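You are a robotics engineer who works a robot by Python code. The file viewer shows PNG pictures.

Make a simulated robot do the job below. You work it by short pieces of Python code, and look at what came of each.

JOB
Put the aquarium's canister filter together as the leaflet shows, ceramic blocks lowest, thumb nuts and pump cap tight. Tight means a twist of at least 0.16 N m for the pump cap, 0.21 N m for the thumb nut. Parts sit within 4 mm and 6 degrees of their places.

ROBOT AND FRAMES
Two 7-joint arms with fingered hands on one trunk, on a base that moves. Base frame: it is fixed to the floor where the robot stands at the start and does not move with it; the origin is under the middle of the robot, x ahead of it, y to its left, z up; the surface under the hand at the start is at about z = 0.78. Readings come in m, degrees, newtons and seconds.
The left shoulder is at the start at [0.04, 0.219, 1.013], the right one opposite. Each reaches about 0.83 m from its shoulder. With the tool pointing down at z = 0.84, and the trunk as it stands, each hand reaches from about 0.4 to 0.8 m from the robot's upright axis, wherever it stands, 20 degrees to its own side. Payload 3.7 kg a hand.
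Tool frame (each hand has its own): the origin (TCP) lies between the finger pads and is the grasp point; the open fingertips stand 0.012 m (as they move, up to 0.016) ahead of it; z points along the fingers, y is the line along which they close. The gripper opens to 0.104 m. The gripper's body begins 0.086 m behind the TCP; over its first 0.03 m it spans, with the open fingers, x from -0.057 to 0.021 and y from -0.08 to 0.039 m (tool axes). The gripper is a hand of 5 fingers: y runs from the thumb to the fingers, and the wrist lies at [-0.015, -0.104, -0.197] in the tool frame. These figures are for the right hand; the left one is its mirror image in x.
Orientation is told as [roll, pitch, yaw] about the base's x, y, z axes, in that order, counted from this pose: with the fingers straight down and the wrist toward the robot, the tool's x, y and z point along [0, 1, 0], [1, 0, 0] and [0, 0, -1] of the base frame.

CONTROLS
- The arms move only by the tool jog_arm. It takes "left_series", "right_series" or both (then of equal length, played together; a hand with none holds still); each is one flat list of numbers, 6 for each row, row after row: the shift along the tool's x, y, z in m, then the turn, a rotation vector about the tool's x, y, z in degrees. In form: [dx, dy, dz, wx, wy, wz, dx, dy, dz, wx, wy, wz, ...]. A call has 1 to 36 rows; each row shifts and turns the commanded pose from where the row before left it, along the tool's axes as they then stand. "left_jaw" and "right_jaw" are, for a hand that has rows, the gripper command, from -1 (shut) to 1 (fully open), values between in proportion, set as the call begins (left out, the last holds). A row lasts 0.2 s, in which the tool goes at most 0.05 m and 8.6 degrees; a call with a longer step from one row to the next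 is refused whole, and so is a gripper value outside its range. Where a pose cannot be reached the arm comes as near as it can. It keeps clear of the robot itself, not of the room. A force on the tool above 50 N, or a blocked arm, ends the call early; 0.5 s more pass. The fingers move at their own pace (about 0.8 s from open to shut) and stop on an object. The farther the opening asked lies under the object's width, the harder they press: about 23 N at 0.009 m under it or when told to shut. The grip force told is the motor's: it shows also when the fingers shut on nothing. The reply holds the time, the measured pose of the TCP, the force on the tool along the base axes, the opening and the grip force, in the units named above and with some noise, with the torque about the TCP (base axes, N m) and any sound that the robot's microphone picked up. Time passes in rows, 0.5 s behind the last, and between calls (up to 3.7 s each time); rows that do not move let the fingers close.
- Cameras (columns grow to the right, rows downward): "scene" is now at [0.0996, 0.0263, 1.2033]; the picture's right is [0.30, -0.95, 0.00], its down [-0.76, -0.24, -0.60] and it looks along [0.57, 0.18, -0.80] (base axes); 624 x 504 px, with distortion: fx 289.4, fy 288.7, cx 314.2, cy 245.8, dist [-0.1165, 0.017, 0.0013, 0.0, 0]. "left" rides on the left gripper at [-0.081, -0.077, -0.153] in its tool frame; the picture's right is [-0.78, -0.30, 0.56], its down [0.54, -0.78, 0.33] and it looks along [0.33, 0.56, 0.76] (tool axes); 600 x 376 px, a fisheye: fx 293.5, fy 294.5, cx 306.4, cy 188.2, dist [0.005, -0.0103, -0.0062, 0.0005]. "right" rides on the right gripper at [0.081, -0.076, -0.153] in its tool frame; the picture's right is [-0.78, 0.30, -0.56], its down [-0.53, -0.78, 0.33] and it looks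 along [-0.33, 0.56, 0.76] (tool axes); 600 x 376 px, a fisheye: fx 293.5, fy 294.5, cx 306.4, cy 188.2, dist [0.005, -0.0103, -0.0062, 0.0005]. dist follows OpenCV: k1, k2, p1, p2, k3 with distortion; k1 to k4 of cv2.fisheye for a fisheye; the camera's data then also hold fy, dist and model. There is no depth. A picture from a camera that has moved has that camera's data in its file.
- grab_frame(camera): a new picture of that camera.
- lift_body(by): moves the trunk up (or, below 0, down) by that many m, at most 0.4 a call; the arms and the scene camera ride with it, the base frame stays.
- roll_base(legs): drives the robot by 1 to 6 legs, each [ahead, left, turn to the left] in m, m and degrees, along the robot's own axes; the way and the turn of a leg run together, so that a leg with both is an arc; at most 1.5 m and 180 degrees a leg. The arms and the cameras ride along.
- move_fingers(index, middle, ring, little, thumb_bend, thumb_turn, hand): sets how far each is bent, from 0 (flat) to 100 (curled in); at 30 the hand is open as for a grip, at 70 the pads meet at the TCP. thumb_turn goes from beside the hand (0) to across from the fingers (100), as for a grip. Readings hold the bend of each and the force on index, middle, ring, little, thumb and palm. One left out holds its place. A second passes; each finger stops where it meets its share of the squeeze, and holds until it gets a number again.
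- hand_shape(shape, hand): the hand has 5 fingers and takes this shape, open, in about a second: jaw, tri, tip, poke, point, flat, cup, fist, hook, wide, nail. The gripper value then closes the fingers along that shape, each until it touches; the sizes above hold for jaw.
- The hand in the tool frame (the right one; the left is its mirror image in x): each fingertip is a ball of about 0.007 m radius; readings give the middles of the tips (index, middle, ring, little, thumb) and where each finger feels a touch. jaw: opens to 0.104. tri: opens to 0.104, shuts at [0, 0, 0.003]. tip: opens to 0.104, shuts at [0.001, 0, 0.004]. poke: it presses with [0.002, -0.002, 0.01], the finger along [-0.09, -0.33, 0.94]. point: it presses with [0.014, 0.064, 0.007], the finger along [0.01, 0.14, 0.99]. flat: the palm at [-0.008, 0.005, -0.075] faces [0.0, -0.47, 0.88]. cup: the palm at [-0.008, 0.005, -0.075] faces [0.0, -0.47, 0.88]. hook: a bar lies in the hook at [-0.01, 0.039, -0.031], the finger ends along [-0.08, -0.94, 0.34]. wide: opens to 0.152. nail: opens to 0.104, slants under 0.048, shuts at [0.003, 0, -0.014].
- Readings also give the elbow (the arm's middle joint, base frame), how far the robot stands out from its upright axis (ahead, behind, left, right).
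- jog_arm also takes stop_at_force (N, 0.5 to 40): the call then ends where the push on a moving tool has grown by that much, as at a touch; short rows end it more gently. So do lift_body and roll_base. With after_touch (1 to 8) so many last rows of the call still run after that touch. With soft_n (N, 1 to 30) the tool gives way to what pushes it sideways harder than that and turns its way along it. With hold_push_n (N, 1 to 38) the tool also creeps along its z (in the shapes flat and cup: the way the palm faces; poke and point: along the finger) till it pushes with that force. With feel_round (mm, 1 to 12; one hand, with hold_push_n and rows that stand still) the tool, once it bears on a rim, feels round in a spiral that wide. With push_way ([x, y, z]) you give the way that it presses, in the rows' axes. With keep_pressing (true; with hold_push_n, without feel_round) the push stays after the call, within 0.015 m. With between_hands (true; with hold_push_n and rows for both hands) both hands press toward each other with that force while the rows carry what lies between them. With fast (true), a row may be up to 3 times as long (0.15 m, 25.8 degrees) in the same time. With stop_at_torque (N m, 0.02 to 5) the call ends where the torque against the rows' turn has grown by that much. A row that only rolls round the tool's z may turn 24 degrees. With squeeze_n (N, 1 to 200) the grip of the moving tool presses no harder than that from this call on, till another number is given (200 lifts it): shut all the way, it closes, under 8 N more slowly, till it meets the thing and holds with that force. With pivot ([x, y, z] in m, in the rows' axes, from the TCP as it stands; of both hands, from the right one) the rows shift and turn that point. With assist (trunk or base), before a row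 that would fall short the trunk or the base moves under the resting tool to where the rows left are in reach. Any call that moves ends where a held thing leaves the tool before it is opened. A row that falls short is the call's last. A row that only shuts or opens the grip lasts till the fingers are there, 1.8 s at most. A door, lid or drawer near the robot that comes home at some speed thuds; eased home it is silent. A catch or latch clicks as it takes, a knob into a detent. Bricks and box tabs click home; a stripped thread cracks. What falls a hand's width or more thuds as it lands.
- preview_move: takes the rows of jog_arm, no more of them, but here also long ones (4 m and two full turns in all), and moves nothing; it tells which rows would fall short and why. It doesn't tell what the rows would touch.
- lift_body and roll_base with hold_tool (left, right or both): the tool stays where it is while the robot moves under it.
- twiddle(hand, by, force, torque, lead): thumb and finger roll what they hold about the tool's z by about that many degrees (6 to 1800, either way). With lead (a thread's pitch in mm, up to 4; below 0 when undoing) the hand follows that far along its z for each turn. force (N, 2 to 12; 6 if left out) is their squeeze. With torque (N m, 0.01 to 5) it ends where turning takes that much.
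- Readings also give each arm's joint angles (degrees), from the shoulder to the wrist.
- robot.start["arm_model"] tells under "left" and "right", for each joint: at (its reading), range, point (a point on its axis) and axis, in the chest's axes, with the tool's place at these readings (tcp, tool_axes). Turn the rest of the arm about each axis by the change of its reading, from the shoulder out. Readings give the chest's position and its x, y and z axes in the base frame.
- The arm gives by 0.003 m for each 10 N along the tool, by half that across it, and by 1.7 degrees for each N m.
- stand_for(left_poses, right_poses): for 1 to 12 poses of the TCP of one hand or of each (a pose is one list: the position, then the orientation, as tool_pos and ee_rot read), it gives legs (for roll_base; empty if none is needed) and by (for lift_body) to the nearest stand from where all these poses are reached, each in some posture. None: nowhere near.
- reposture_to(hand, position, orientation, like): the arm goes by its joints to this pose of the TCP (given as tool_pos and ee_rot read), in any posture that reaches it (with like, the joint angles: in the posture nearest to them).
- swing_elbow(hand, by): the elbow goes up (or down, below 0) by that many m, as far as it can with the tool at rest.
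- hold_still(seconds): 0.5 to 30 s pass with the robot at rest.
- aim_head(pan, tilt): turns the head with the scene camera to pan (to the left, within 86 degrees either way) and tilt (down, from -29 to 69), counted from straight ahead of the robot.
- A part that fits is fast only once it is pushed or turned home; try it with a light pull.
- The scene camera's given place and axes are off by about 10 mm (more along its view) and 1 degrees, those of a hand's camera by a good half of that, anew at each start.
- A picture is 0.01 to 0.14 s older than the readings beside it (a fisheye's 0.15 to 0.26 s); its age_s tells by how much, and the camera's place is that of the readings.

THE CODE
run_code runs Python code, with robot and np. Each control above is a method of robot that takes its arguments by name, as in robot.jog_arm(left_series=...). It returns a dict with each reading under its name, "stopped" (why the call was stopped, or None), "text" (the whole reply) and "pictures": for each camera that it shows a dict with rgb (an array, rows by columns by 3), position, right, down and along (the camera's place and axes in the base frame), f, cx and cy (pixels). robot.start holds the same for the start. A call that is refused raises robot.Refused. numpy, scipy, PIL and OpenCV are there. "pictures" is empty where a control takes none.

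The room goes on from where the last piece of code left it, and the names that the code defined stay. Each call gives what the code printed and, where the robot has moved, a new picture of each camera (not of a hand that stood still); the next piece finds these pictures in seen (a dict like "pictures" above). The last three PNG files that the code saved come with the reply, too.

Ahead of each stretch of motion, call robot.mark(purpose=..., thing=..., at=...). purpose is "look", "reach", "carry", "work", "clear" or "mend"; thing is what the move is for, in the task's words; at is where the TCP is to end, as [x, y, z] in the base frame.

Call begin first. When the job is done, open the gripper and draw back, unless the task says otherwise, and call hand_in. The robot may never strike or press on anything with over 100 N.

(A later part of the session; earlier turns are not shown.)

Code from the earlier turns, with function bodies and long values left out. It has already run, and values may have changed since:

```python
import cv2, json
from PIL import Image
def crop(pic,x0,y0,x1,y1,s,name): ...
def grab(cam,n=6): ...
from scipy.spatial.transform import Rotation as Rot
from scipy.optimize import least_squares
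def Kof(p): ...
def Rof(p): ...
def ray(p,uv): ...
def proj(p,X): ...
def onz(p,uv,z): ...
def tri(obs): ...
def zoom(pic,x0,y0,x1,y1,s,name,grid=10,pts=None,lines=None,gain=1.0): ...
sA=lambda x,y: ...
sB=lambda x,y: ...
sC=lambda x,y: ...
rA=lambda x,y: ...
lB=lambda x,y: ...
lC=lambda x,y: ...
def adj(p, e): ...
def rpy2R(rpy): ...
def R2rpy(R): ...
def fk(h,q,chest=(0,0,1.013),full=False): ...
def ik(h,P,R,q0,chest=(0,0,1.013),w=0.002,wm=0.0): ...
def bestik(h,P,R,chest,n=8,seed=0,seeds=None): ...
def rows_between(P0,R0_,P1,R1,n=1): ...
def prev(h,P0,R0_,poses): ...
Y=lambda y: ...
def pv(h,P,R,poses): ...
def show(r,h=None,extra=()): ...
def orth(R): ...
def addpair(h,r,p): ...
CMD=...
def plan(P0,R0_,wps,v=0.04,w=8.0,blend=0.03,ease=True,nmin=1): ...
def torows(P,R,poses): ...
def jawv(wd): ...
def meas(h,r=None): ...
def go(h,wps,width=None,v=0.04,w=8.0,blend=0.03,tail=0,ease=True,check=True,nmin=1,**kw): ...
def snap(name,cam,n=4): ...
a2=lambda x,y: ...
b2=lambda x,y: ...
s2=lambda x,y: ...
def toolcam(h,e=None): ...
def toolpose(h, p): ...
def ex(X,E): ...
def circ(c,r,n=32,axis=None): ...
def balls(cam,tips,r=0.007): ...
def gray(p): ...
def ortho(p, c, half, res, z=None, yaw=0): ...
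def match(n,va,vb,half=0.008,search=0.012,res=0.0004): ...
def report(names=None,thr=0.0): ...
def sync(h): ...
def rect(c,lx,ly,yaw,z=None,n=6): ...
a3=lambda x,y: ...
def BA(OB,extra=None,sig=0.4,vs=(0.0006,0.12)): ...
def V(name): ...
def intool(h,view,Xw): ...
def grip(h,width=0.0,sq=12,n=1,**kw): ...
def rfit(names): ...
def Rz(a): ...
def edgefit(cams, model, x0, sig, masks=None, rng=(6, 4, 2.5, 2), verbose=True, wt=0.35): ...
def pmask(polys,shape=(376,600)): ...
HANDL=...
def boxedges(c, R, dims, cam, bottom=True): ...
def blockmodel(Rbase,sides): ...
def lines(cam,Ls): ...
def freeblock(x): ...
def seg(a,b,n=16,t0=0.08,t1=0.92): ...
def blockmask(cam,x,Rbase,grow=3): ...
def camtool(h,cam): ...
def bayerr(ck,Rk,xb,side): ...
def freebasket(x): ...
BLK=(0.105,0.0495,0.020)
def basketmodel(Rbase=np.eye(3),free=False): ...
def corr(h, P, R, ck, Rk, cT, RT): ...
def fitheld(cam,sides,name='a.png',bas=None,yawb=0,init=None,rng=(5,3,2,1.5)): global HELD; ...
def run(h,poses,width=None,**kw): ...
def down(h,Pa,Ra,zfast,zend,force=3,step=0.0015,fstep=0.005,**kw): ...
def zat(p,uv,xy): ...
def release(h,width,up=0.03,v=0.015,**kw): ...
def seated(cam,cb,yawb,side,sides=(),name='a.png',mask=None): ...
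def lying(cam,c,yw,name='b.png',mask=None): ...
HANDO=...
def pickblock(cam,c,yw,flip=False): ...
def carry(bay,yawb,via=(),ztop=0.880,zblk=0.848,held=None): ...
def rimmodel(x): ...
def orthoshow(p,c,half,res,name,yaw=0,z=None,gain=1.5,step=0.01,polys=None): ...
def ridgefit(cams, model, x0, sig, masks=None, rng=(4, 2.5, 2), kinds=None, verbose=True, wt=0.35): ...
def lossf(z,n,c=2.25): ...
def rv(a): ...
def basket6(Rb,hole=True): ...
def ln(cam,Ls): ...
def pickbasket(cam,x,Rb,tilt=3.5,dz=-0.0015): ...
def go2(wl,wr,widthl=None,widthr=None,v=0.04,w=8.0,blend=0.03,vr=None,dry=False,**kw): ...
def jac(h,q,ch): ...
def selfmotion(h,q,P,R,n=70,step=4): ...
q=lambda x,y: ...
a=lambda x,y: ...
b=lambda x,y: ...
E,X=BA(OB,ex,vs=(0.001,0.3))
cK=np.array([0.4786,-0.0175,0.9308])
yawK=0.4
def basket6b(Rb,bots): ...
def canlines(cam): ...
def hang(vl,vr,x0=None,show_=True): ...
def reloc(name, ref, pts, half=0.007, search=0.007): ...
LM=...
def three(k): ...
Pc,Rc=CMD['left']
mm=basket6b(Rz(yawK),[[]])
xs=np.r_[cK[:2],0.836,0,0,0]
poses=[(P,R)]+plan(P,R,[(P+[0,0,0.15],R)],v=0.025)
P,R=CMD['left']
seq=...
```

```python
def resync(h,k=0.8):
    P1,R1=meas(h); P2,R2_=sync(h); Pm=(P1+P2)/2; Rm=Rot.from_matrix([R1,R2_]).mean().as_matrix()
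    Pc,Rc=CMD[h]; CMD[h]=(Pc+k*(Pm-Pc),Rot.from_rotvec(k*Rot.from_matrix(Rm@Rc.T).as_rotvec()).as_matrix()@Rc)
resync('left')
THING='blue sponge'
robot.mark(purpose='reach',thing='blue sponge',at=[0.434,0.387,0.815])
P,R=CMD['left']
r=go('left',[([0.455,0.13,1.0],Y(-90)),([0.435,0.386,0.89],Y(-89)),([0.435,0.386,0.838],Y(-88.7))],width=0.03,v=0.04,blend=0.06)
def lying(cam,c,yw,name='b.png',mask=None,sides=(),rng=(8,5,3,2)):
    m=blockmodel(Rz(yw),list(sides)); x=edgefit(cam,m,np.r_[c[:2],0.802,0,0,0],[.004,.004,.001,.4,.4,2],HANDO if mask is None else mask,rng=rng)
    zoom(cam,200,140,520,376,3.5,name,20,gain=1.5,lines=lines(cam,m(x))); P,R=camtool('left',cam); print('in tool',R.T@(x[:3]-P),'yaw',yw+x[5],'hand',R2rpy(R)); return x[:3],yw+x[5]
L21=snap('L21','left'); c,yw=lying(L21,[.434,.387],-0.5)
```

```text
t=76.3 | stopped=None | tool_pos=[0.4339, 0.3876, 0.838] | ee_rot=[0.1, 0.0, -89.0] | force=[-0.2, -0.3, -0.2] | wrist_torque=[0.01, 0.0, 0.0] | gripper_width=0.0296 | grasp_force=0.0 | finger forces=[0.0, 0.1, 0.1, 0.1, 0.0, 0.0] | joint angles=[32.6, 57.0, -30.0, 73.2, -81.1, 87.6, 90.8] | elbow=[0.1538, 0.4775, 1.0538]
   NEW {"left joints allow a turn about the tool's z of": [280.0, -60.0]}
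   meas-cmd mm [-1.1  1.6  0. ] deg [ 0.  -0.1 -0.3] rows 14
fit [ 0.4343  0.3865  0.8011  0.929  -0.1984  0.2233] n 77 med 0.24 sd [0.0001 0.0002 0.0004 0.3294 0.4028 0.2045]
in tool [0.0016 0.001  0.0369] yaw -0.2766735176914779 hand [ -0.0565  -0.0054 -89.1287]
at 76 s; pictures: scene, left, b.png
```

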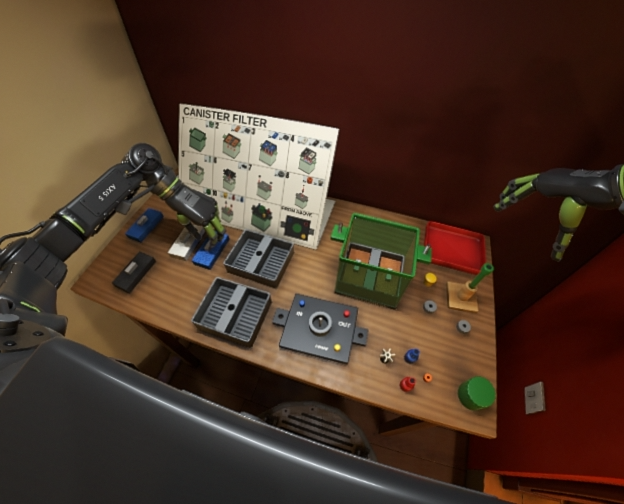

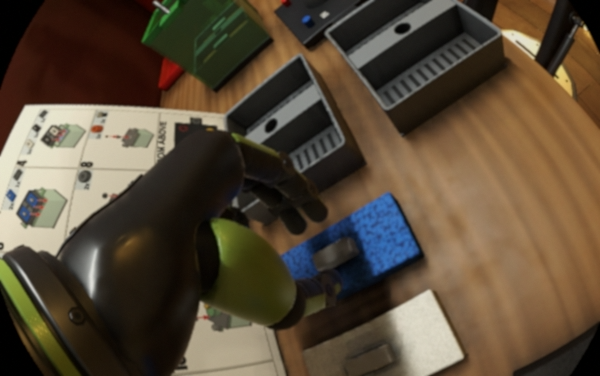

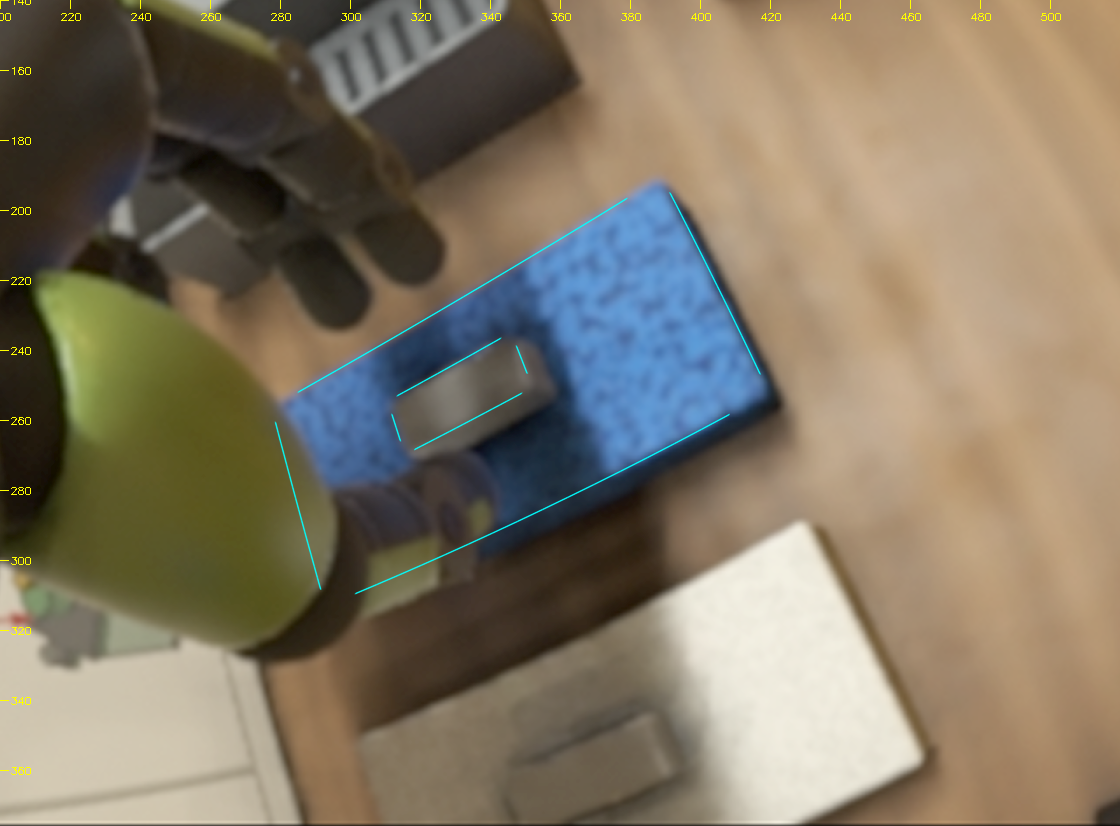

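```python
def pickblock(cam,c,yw,zt=0.0140):
    P,R=camtool('left',cam); y0=R2rpy(R)[2]; d=(yw+1.0+90-y0+90)%180-90
    RT=Y(y0+d); PT=c-RT@[0,-0.0012,zt]
    Pc,Rc=CMD['left']; Pn=Pc+(PT-P); Rn=Rz(d)@Rc
    r=go('left',[(Pn+[0,0,0.010],Rn),(Pn,Rn)],v=0.009,blend=0.004)
    if r['left_force'][2]>3 or max(r['left_finger forces'])>1: print('touch!'); return None
    r=grip('left',0,12)
    global HELD; HELD=(np.array([0.0,-0.002,zt-0.001]),Y(y0+d).T@Rz(yw-1))
    return r
# leaflet rectification
o=X['leaf']; ul=np.array([0.004,1,0.]); top=tri([(V('S0'),(347.2,39)),(V('R0'),(258.5,24.5))])[0]; uu=top-o; uu-=ul*(uu@ul); uu/=np.linalg.norm(uu); print(top,uu)
def leaf(cam,a0,a1,b0,b1,res=0.0002):
    A,B=np.meshgrid(np.arange(a1,a0,-res),np.arange(b1,b0,-res)); W=o+A[...,None]*ul+B[...,None]*uu
    uv=proj(cam,W.reshape(-1,3)).reshape(A.shape+(2,)).astype(np.float32); return cv2.remap(cam['rgb'],uv[...,0],uv[...,1],cv2.INTER_CUBIC)
Image.fromarray(np.vstack([leaf(L21,0,0.23,0.12,0.30,0.00025),leaf(V('R0'),0,0.23,0.12,0.30,0.00025)])).save('c.png')
r=pickblock(L21,c,yw)
yawA=-2.1; cA=np.array([X['Ah'][0],X['Ah'][1],0.82]); print(cA)
if r and r['left_grasp_force']>9:
    r=carry(cA+Rz(yawA)@[0,-0.038,0],yawA,zblk=0.850)
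def fitheld2(cam,cb,yawb,side,mask=None,name='a.png',rng=(6,4,2.5,2)):
    P,R=camtool('left',cam); Rb=R@HELD[1]; c0=P+R@HELD[0]; e=Rb.T@(cam['position']-c0)
    sides=[('x',int(np.sign(e[0]))),('y',int(np.sign(e[1])))]
    m=blockmodel(Rb,sides); x=edgefit(cam,m,np.r_[c0,0,0,0],[.002,.001,.001,2,2,3],HANDL,rng=(5,3,2,1.5))
    Rk=rv(Rb@x[3:6])@Rb; globals()['HELD']=(R.T@(x[:3]-P),R.T@Rk); print('held',HELD[0])
    bm=basket6(Rz(yawb)); xb=ridgefit(cam,bm,np.r_[cb,0,0,0],[.003,.003,.0012,.4,.4,1.5],HANDL|blockmask(cam,x,Rb),rng=rng)
    zoom(cam,220,100,500,376,4.5,name,20,gain=1.6,lines=lines(cam,m(x))+ln(cam,bm(xb)))
    RB=rv(xb[3:6])@Rz(yawb)
    if (Rk.T@RB)[0,0]<0: RB_=RB@Rz(180)
    else: RB_=RB
    tgt=xb[:3]+RB@[0,side*0.038,0]; bot=x[:3]+Rk@[0,0,-.02]
    print('bottom-bay',((bot-tgt)*1000).round(1),'top-bay',((x[:3]-tgt)*1000).round(1),'turn',Rot.from_matrix(RB_@Rk.T).as_rotvec(degrees=True).round(2))
    return x[:3],Rk,tgt,RB_,P,R,xb
L22=snap('L22','left'); ck,Rk,tgt,RB,P,R,xb=fitheld2(L22,cA,yawA,-1)
```

```text
[0.6775 0.1314 1.0419] [ 0.5126 -0.0021  0.8586]
t=77.8 | stopped=None | tool_pos=[0.4354, 0.3835, 0.8145] | ee_rot=[0.0, 0.0, -89.0] | force=[-0.8, 0.7, -0.4] | wrist_torque=[-0.02, -0.03, 0.03] | gripper_width=0.0296 | grasp_force=0.1 | finger forces=[0.1, 0.1, 0.0, 0.0, 0.1, 0.0] | joint angles=[31.5, 54.4, -29.6, 70.5, -83.3, 86.7, 88.7] | elbow=[0.1563, 0.4701, 1.0404]
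   NEW {"left joints allow a turn about the tool's z of": [280.0, -90.0]}
   meas-cmd mm [-1.2 -0.4 -0.6] deg [ 0.    0.   -0.15] rows 5
t=79.1 | stopped=None | tool_pos=[0.4353, 0.3834, 0.815] | ee_rot=[0.0, 0.0, -89.0] | force=[0.0, -0.1, 0.6] | wrist_torque=[0.0, 0.01, 0.0] | gripper_width=0.0069 | grasp_force=11.4 | finger forces=[0.9, 1.6, 0.0, 0.1, 2.7, 0.0] | joint angles=[31.5, 54.5, -29.6, 70.6, -83.3, 86.7, 88.7] | elbow=[0.1548, 0.4732, 1.0406] | fingertips=[[-0.0095, 0.0105, 0.0043], [0.0088, 0.0101, 0.0045], [0.025, -0.0069, -0.0562], [0.037, -0.0076, -0.0616], [-0.0004, -0.0143, 0.0032]]
   NEW {'left_mean force': [-0.25, 0.07, 0.08], 'left_touch': [[-0.0081, 0.0038, 0.0041], [0.0099, 0.0049, 0.0036], None, None, [0.0002, -0.0082, 0.003]], 'right_mean force': [0.02, -0.01, 0.1], "left joints allow a turn about the tool's z of": [280.0, -90.0]}
[0.4451 0.2529 0.82  ]
t=82.0 | stopped=None | tool_pos=[0.4407, 0.2137, 0.8632] | ee_rot=[0.0, -0.2, -90.0] | force=[0.1, 0.6, -0.1] | wrist_torque=[0.02, -0.01, 0.0] | gripper_width=0.007 | grasp_force=11.8 | finger forces=[5.8, 6.9, 0.0, 0.0, 12.8, 0.0] | joint angles=[36.0, 45.3, -35.5, 93.5, -91.8, 82.5, 118.1] | elbow=[0.1901, 0.4384, 1.0178]
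   NEW {'left_touch': [[-0.0091, 0.0048, 0.002], [0.0087, 0.0061, 0.004], None, None, [-0.0001, -0.0064, 0.0028]], "left joints allow a turn about the tool's z of": [310.0, -70.0]}
   meas-cmd mm [-3.   0.8  0.2] deg [-0.2  0.   0.1] rows 9
fit [ 0.4406  0.2144  0.8552  3.5976 -5.9216  5.0591] n 61 med 0.29 sd [0.0001 0.0003 0.001  0.4281 0.3089 0.1755]
held [-0.0014 -0.0025  0.0077]
fit [ 0.4447  0.2522  0.8231  0.2829 -1.0535  0.4323] n 82 med 0.22 sd [0.0001 0.0001 0.0004 0.3736 0.2919 0.0836]
bottom-bay [-1.   1.4 12.5] top-bay [-3.   0.2 32.4] turn [-2.83  4.95 -4.75]
at 82 s; pictures: scene, left, c.png, a.png
```

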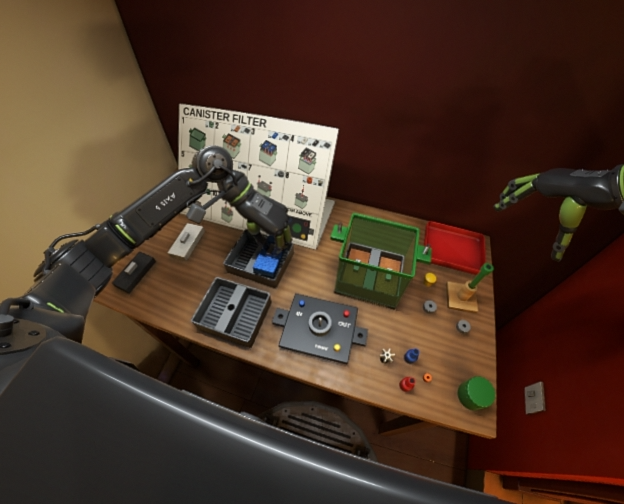

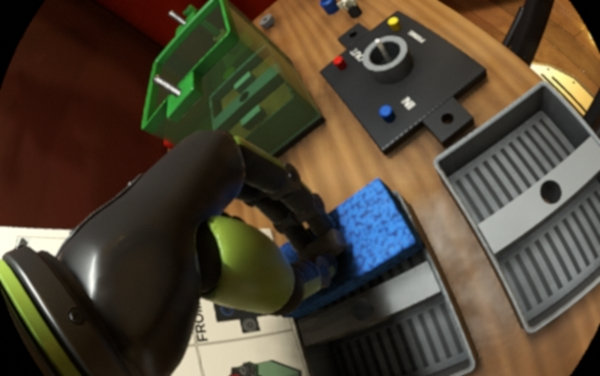

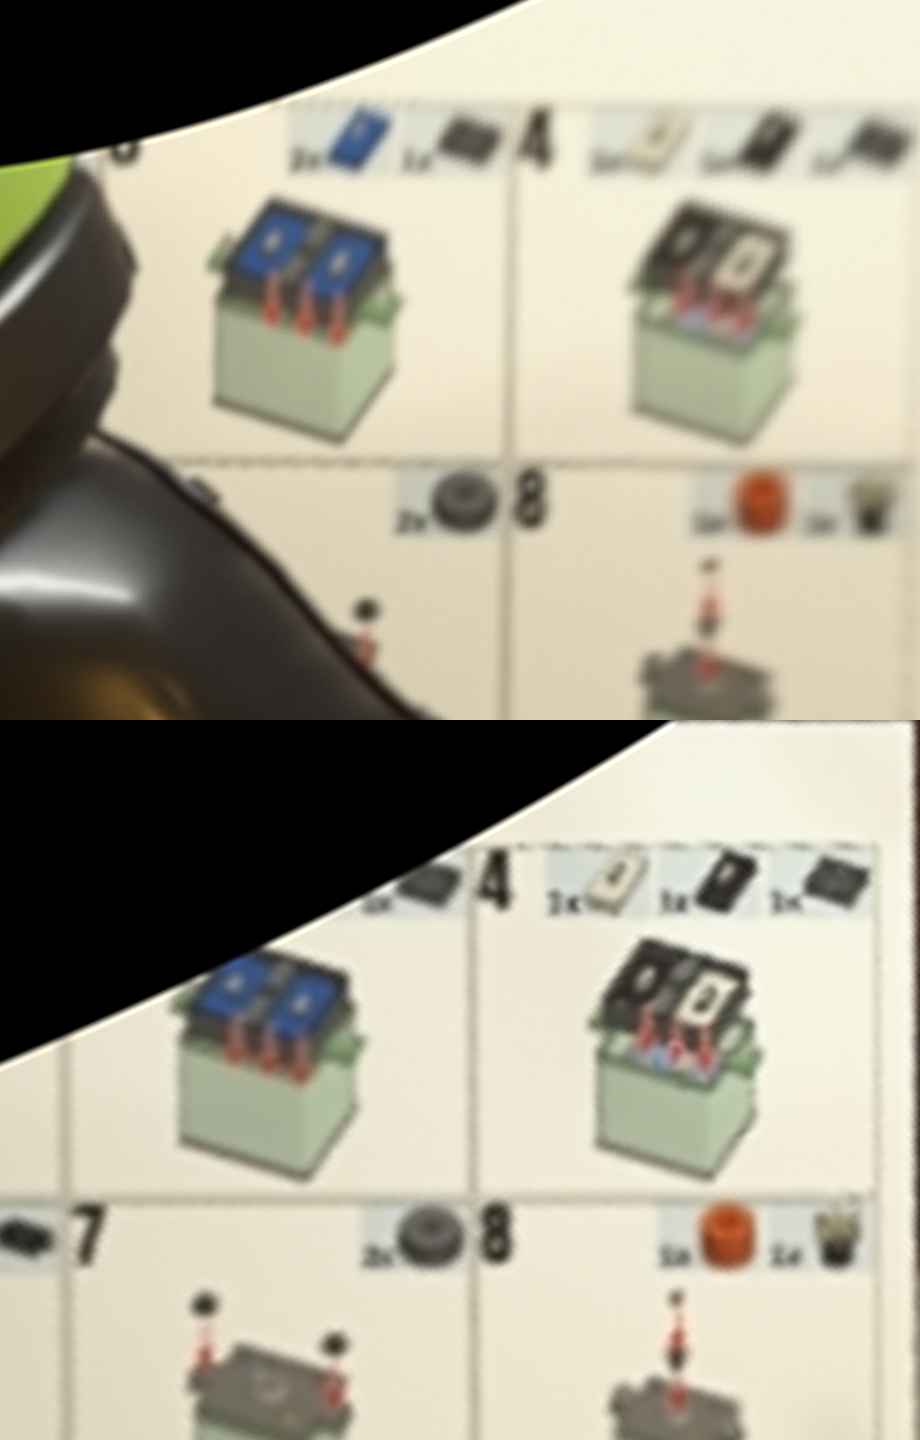

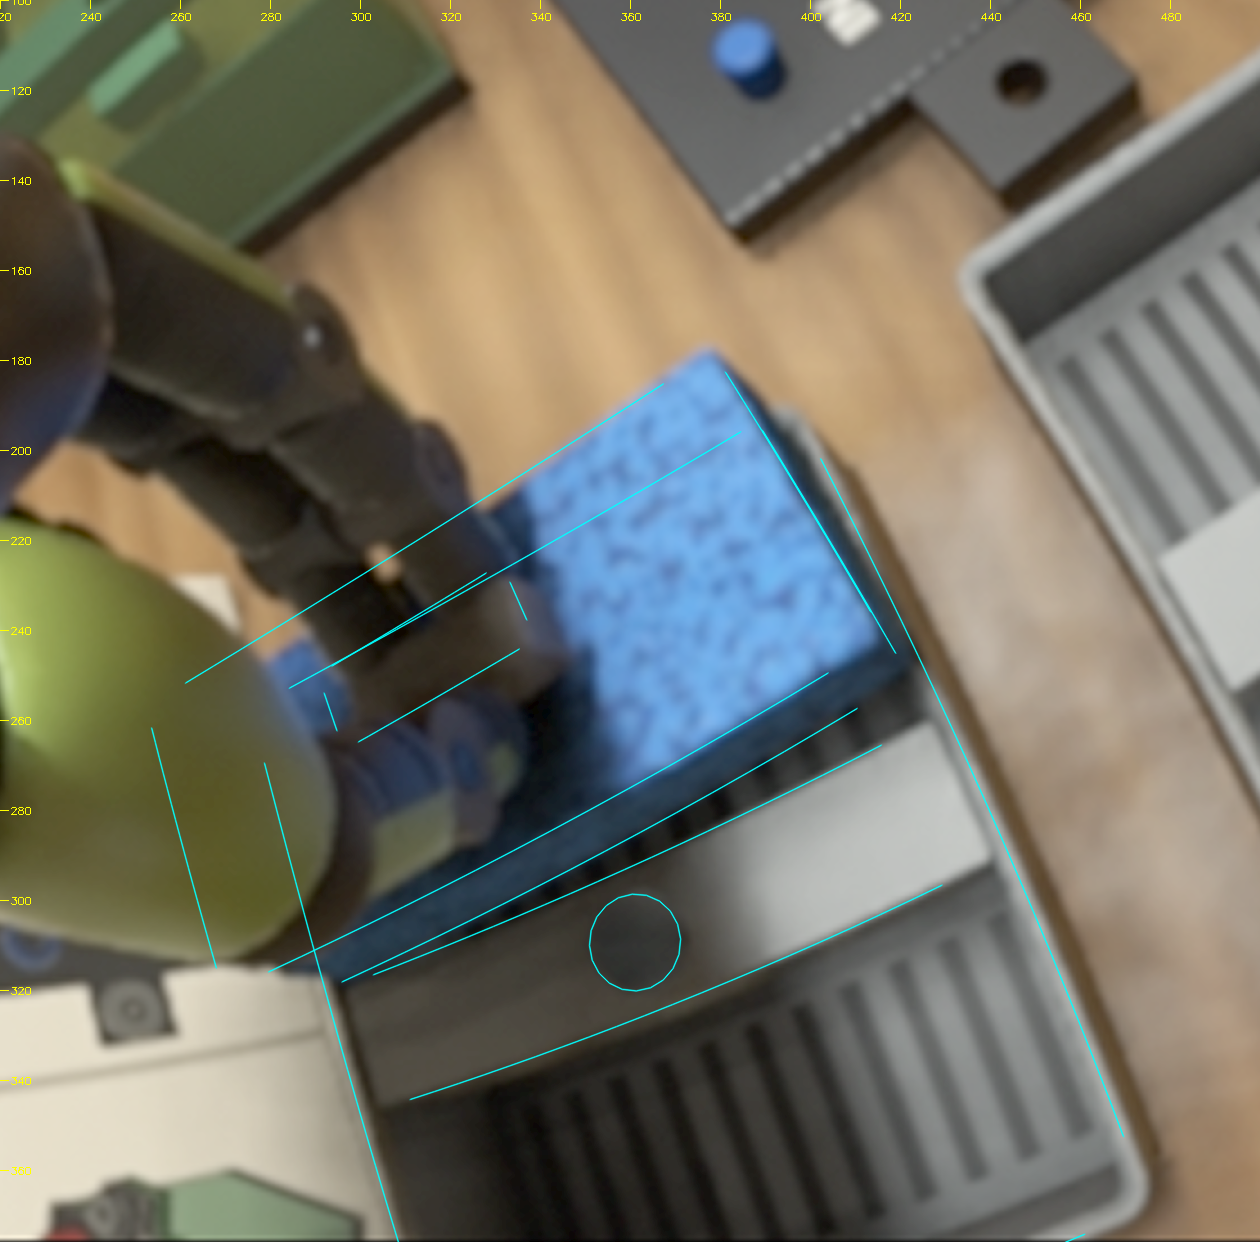

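```python
def pnpblock(cam,pts):
    P,R=camtool('left',cam); y0=R2rpy(R)[2]; Rb=R@(Y(-90).T if y0<0 else Y(90).T); c0=P+R@[0,-0.001,0.013]
    L=np.array([p for p,_ in pts])*np.array([BLK[0]/2,BLK[1]/2,BLK[2]]); U=np.array([u for _,u in pts])
    f=lambda x:np.r_[x[:3]/[.002,.001,.001],x[3:]/[2,2,6],((proj(cam,L@(Rb@rv(x[3:])).T+c0+x[:3])-U)/0.5).ravel()]
    s=least_squares(f,np.zeros(6),x_scale=[.001]*3+[1]*3); print(s.x,s.fun[6:]*.5)
    return R.T@(c0+s.x[:3]-P),R.T@Rb@rv(s.x[3:])
q=lambda a,b:(220+a/4.5,100+b/4.5)
HELD=pnpblock(L22,[((-1,-1,0),q(710,345)),((-1,1,0),q(884,640)),((-1,1,-1),q(915,668)),((1,1,-1),q(290,1010))][:3])
def fitheld2(cam,cb,yawb,side,mask=None,name='a.png',rng=(6,4,2.5,2),rngb=(5,3,2,1.5)):
    P,R=camtool('left',cam); Rb=R@HELD[1]; c0=P+R@HELD[0]; e=Rb.T@(cam['position']-c0)
    sides=[('x',int(np.sign(e[0]))),('y',int(np.sign(e[1])))]
    m=blockmodel(Rb,sides); x=edgefit(cam,m,np.r_[c0,0,0,0],[.0015,.0007,.0007,1.5,1.5,3],HANDL,rng=rngb)
    Rk=rv(Rb@x[3:6])@Rb; globals()['HELD']=(R.T@(x[:3]-P),R.T@Rk); print('held',HELD[0])
    bm=basket6(Rz(yawb)); xb=ridgefit(cam,bm,np.r_[cb,0,0,0],[.003,.003,.0008,.3,.3,1.5],HANDL|blockmask(cam,x,Rb),rng=rng)
    zoom(cam,220,100,500,376,4.5,name,20,gain=1.6,lines=lines(cam,m(x))+ln(cam,bm(xb)))
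    RB=rv(xb[3:6])@Rz(yawb); RB_=RB@Rz(180) if (Rk.T@RB)[0,0]<0 else RB
    tgt=xb[:3]+RB@[0,side*0.038,0]; bot=x[:3]+Rk@[0,0,-.02]
    print('bottom-bay',((bot-tgt)*1000).round(1),'top-bay',((x[:3]-tgt)*1000).round(1),'turn',Rot.from_matrix(RB_@Rk.T).as_rotvec(degrees=True).round(2))
    return x[:3],Rk,tgt,RB_,P,R,xb
ck,Rk,tgt,RB,P,R,xb=fitheld2(L22,cA,yawA,-1,rngb=(2,1.5))
```

```text
[-0.001   0.0006  0.0003  0.6091 -0.555   2.0402] [ 0.2313  0.166  -0.2271  0.1717 -0.037  -0.4072]
fit [ 0.4405  0.2131  0.8487  1.2929  3.0916 -0.1684] n 64 med 0.21 sd [0.0001 0.0002 0.0005 0.3399 0.3166 0.1485]
held [-0.0015 -0.0012  0.0143]
fit [ 0.4447  0.2522  0.8231  0.1393 -0.9239  0.4089] n 75 med 0.25 sd [0.0001 0.0001 0.0004 0.2922 0.2491 0.1006]
bottom-bay [-4.  -0.5  5.7] top-bay [-3.1 -1.1 25.7] turn [-1.46 -3.49 -3.59]
at 82 s; pictures: a.png
```

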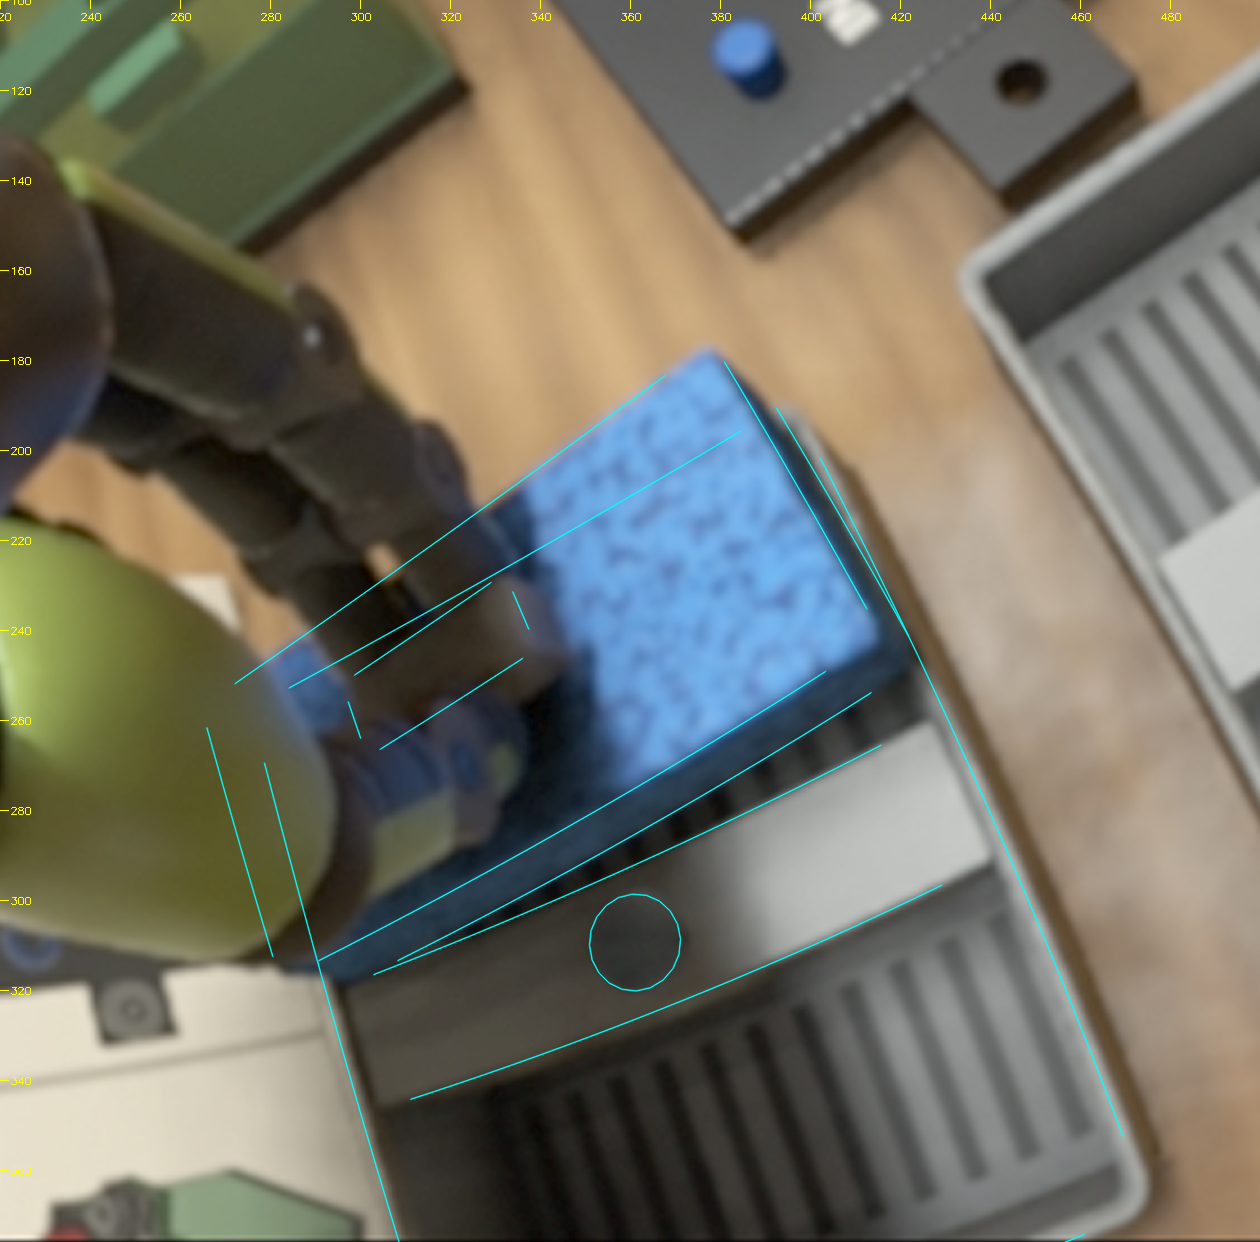

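```python
def place(ck,Rk,tgt,RB,P,R,damp=0.6,zstop=0.0036):
    d=Rot.from_matrix(RB@Rk.T).as_rotvec(degrees=True); Rk2=rv(-d*[damp,damp,1])@RB
    Pa,Ra=corr('left',P,R,ck,Rk2,tgt+[0,0,0.0255],RB)
    zend=Pa[2]-0.0255-HELD[0][2]+zstop   # TCP about 3 mm above the rim
    poses=[((CMD['left'][0]+Pa)/2,Rot.from_matrix([CMD['left'][1],Ra]).mean().as_matrix()),(Pa,Ra),(Pa,Ra)]+[(np.r_[Pa[:2],z],Ra) for z in np.r_[Pa[2]-np.array([.003,.006,.009]),np.linspace(Pa[2]-.013,zend,6)]]
    r=run('left',poses,stop_at_force=5)
    if r['stopped']: CMD['left']=(np.r_[Pa[:2],r['left_tool_pos'][2]+0.001],Ra)
    return r
r=place(ck,Rk,tgt,RB,P,R,zstop=0.002)
L23=snap('L23','left'); zoom(L23,220,100,500,376,4,'a.png',20,gain=1.7);
```

```text
t=84.3 | stopped=stopped in row 9 (left hand): the force on the tool changed by as much as was asked; the commanded pose now lies on the row's line, as far along as the tool got | tool_pos=[0.4464, 0.2142, 0.8515] | ee_rot=[2.1, -0.4, -93.5] | force=[0.3, -1.3, 1.2] | wrist_torque=[-0.02, 0.01, -0.03] | gripper_width=0.0071 | grasp_force=11.4 | finger forces=[5.1, 8.4, 0.0, 0.0, 12.8, 0.0] | joint angles=[35.9, 44.6, -36.1, 91.4, -91.8, 82.1, 112.1] | elbow=[0.1879, 0.4336, 1.0149]
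   NEW {'left_touch': [[-0.0089, 0.0052, 0.0035], [0.0079, 0.0052, 0.0043], None, None, [0.0007, -0.0068, 0.0033]], "left joints allow a turn about the tool's z of": [310.0, -80.0], 'stopped in row 9 (left hand)': "the force on the tool changed by as much as was asked; the commanded pose now lies on the row's line, as far along as the tool got"}
   meas-end mm [ 0.2  0.1 26.5] deg [ 0.41 -0.    0.21] rows 12
at 84 s; pictures: scene, left, a.png
```

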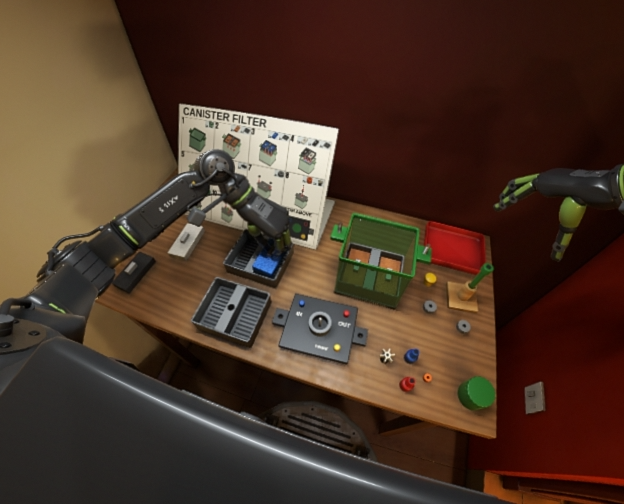

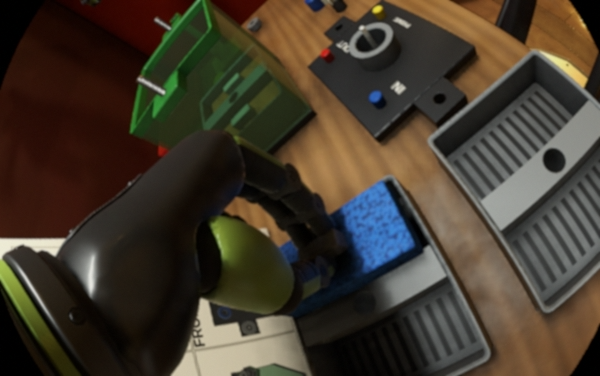

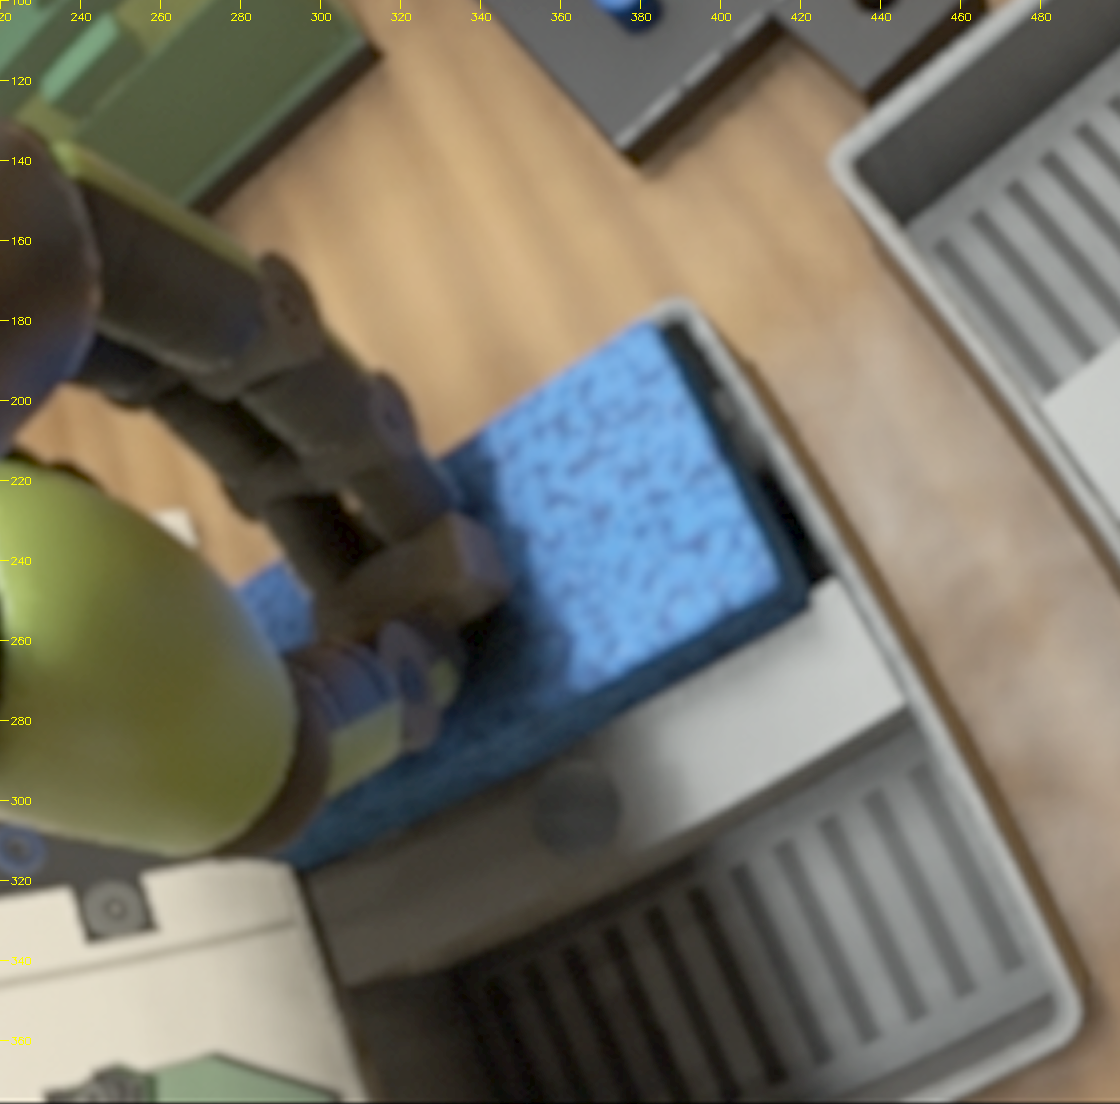

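```python
q=lambda a,b:(220+a/4,100+b/4)
HELD=pnpblock(L23,[((-1,-1,0),q(651,320)),((-1,1,0),q(783,583)),((-1,1,-1),q(811,606))])
ck,Rk,tgt,RB,P,R,xb=fitheld2(L23,cA,yawA,-1,rngb=(2,1.5)); print(P,R2rpy(R))
for uv in[(811,606),(560,748),(290,865),(836,577),(905,708),(315,870),(348,985)]: print(uv,(RB.T@(onz(L23,q(*uv),xb[2])-xb[:3])*1000).round(1))
```

```text
[-0.001  -0.0007 -0.0014  2.1799 -2.1401 -0.608 ] [-0.602  -0.6648  0.4493  0.0316  0.0424  0.702 ]
fit [0.4457 0.2152 0.8365 1.4985 3.7107 0.403 ] n 59 med 0.2 sd [0.0001 0.0002 0.0006 0.3764 0.3267 0.1505]
held [-0.0013 -0.001   0.0154]
fit [ 0.4445  0.253   0.8239 -0.1409 -1.0733  0.6422] n 67 med 0.24 sd [0.0001 0.0001 0.0003 0.285  0.2399 0.0845]
bottom-bay [ 2.3  1.3 -7.4] top-bay [ 2.1  0.2 12.5] turn [-3.31 -0.48  2.14]
[0.4464 0.2143 0.8519] [  2.0072  -0.5135 -93.5858]
(811, 606) [-48.9  -8.9   0.9]
(560, 748) [ -2.6 -10.2   0. ]
(290, 865) [ 55.8 -14.3  -1.1]
(836, 577) [-54.4 -10.6   1. ]
(905, 708) [-53.9  12.    1. ]
(315, 870) [ 50.7 -11.3  -1. ]
(348, 985) [52.3 10.8 -1. ]
at 84 s; pictures: a.png
```

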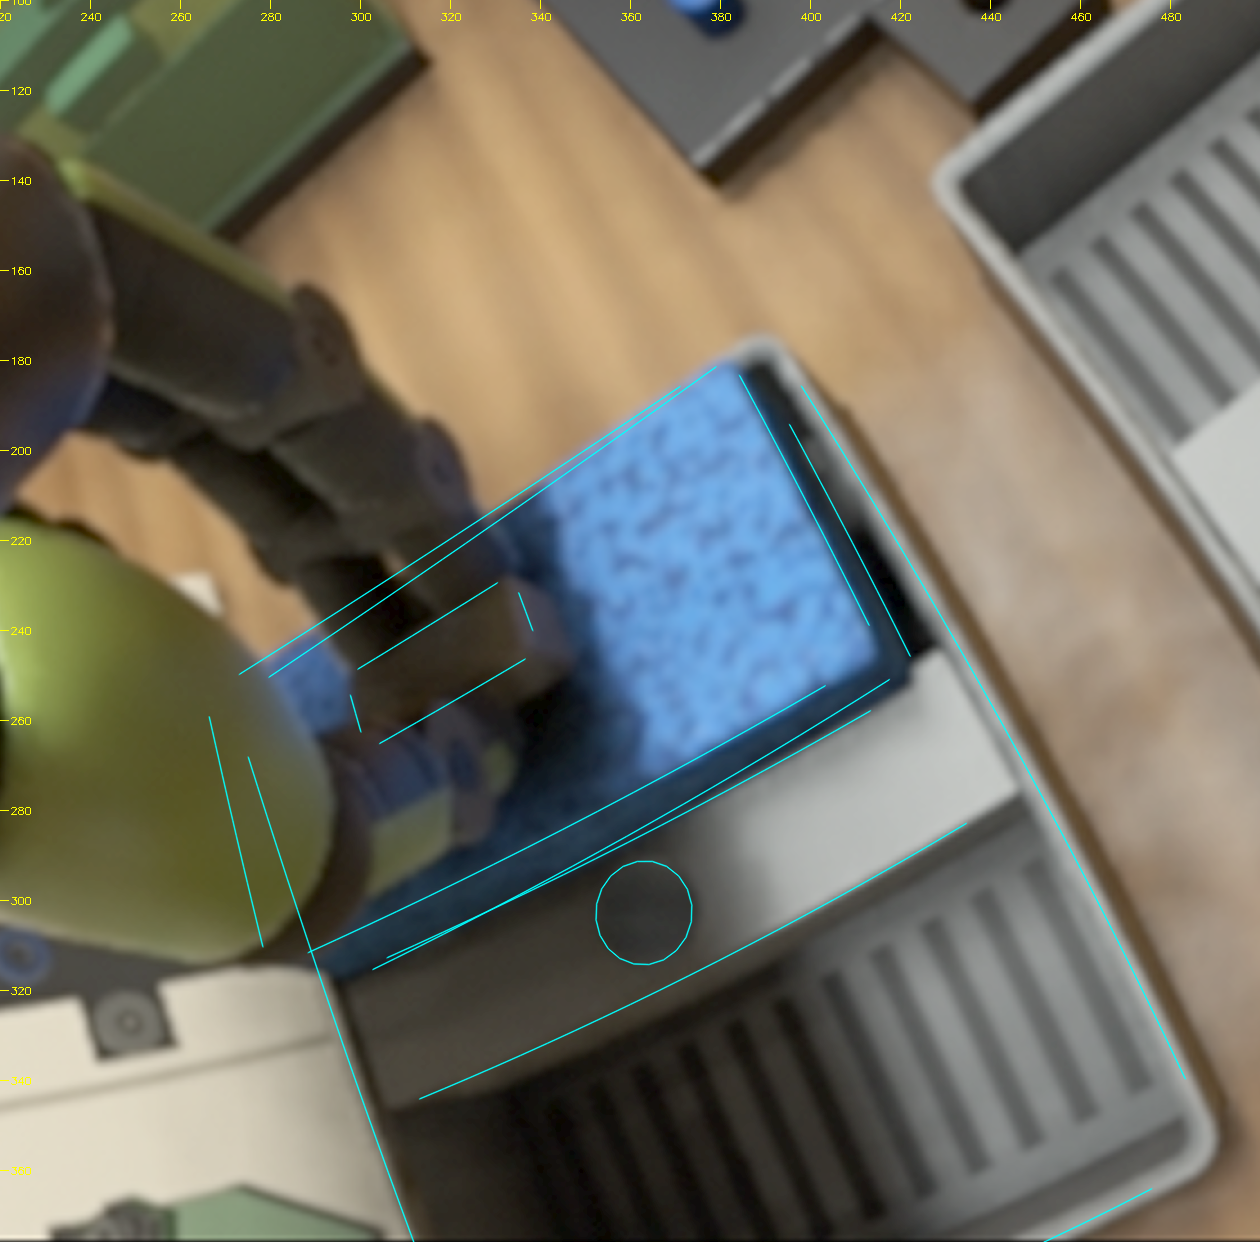

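```python
robot.mark(purpose='mend',thing='blue sponge',at=[0.4435,0.2113,0.823])
Pc,Rc=CMD['left']; Rn=rv([-1.2,0,2.1])@Rc
r=run('left',[(Pc+[-0.0005,-0.0005,0.002],Rc),(Pc+[-0.0026,-0.0026,0.002],Rn),(Pc+[-0.0026,-0.0026,0.0015],Rn)])
L24=snap('L24','left'); ck,Rk,tgt,RB,P,R,xb=fitheld2(L24,cA,yawA,-1,rngb=(3,2,1.5),name='b.png'); zoom(L24,260,150,460,340,6,'a.png',20,gain=1.9);
```

```text
t=85.2 | stopped=None | tool_pos=[0.4425, 0.2133, 0.8532] | ee_rot=[2.0, -1.8, -91.6] | force=[0.2, 0.5, -0.1] | wrist_torque=[0.0, 0.02, 0.03] | gripper_width=0.0055 | grasp_force=11.8 | finger forces=[4.5, 7.8, 0.0, 0.0, 12.4, 0.0] | joint angles=[34.3, 45.5, -34.9, 92.6, -90.9, 80.5, 113.6] | elbow=[0.1853, 0.437, 1.017]
   NEW {'left_touch': [[-0.0086, 0.0043, 0.0045], [0.0081, 0.0043, 0.0043], None, None, [-0.0003, -0.0083, 0.003]], "left joints allow a turn about the tool's z of": [310.0, -80.0]}
   meas-end mm [-1.1  1.8 -0.8] deg [0.21 0.17 0.  ] rows 3
fit [ 0.4414  0.2124  0.8379 -2.5966  1.8693  0.9823] n 66 med 0.24 sd [0.0001 0.0002 0.0005 0.4459 0.3103 0.1628]
held [-0.0015 -0.0013  0.0157]
fit [ 0.4432  0.2518  0.8231  0.0887 -0.4763  1.1593] n 70 med 0.31 sd [0.0001 0.0001 0.0005 0.2953 0.2814 0.1197]
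bottom-bay [-1.7 -1.7 -5.2] top-bay [-1.2 -1.4 14.8] turn [ 0.96 -1.96 -0.32]
at 85 s; pictures: scene, left, b.png, a.png
```

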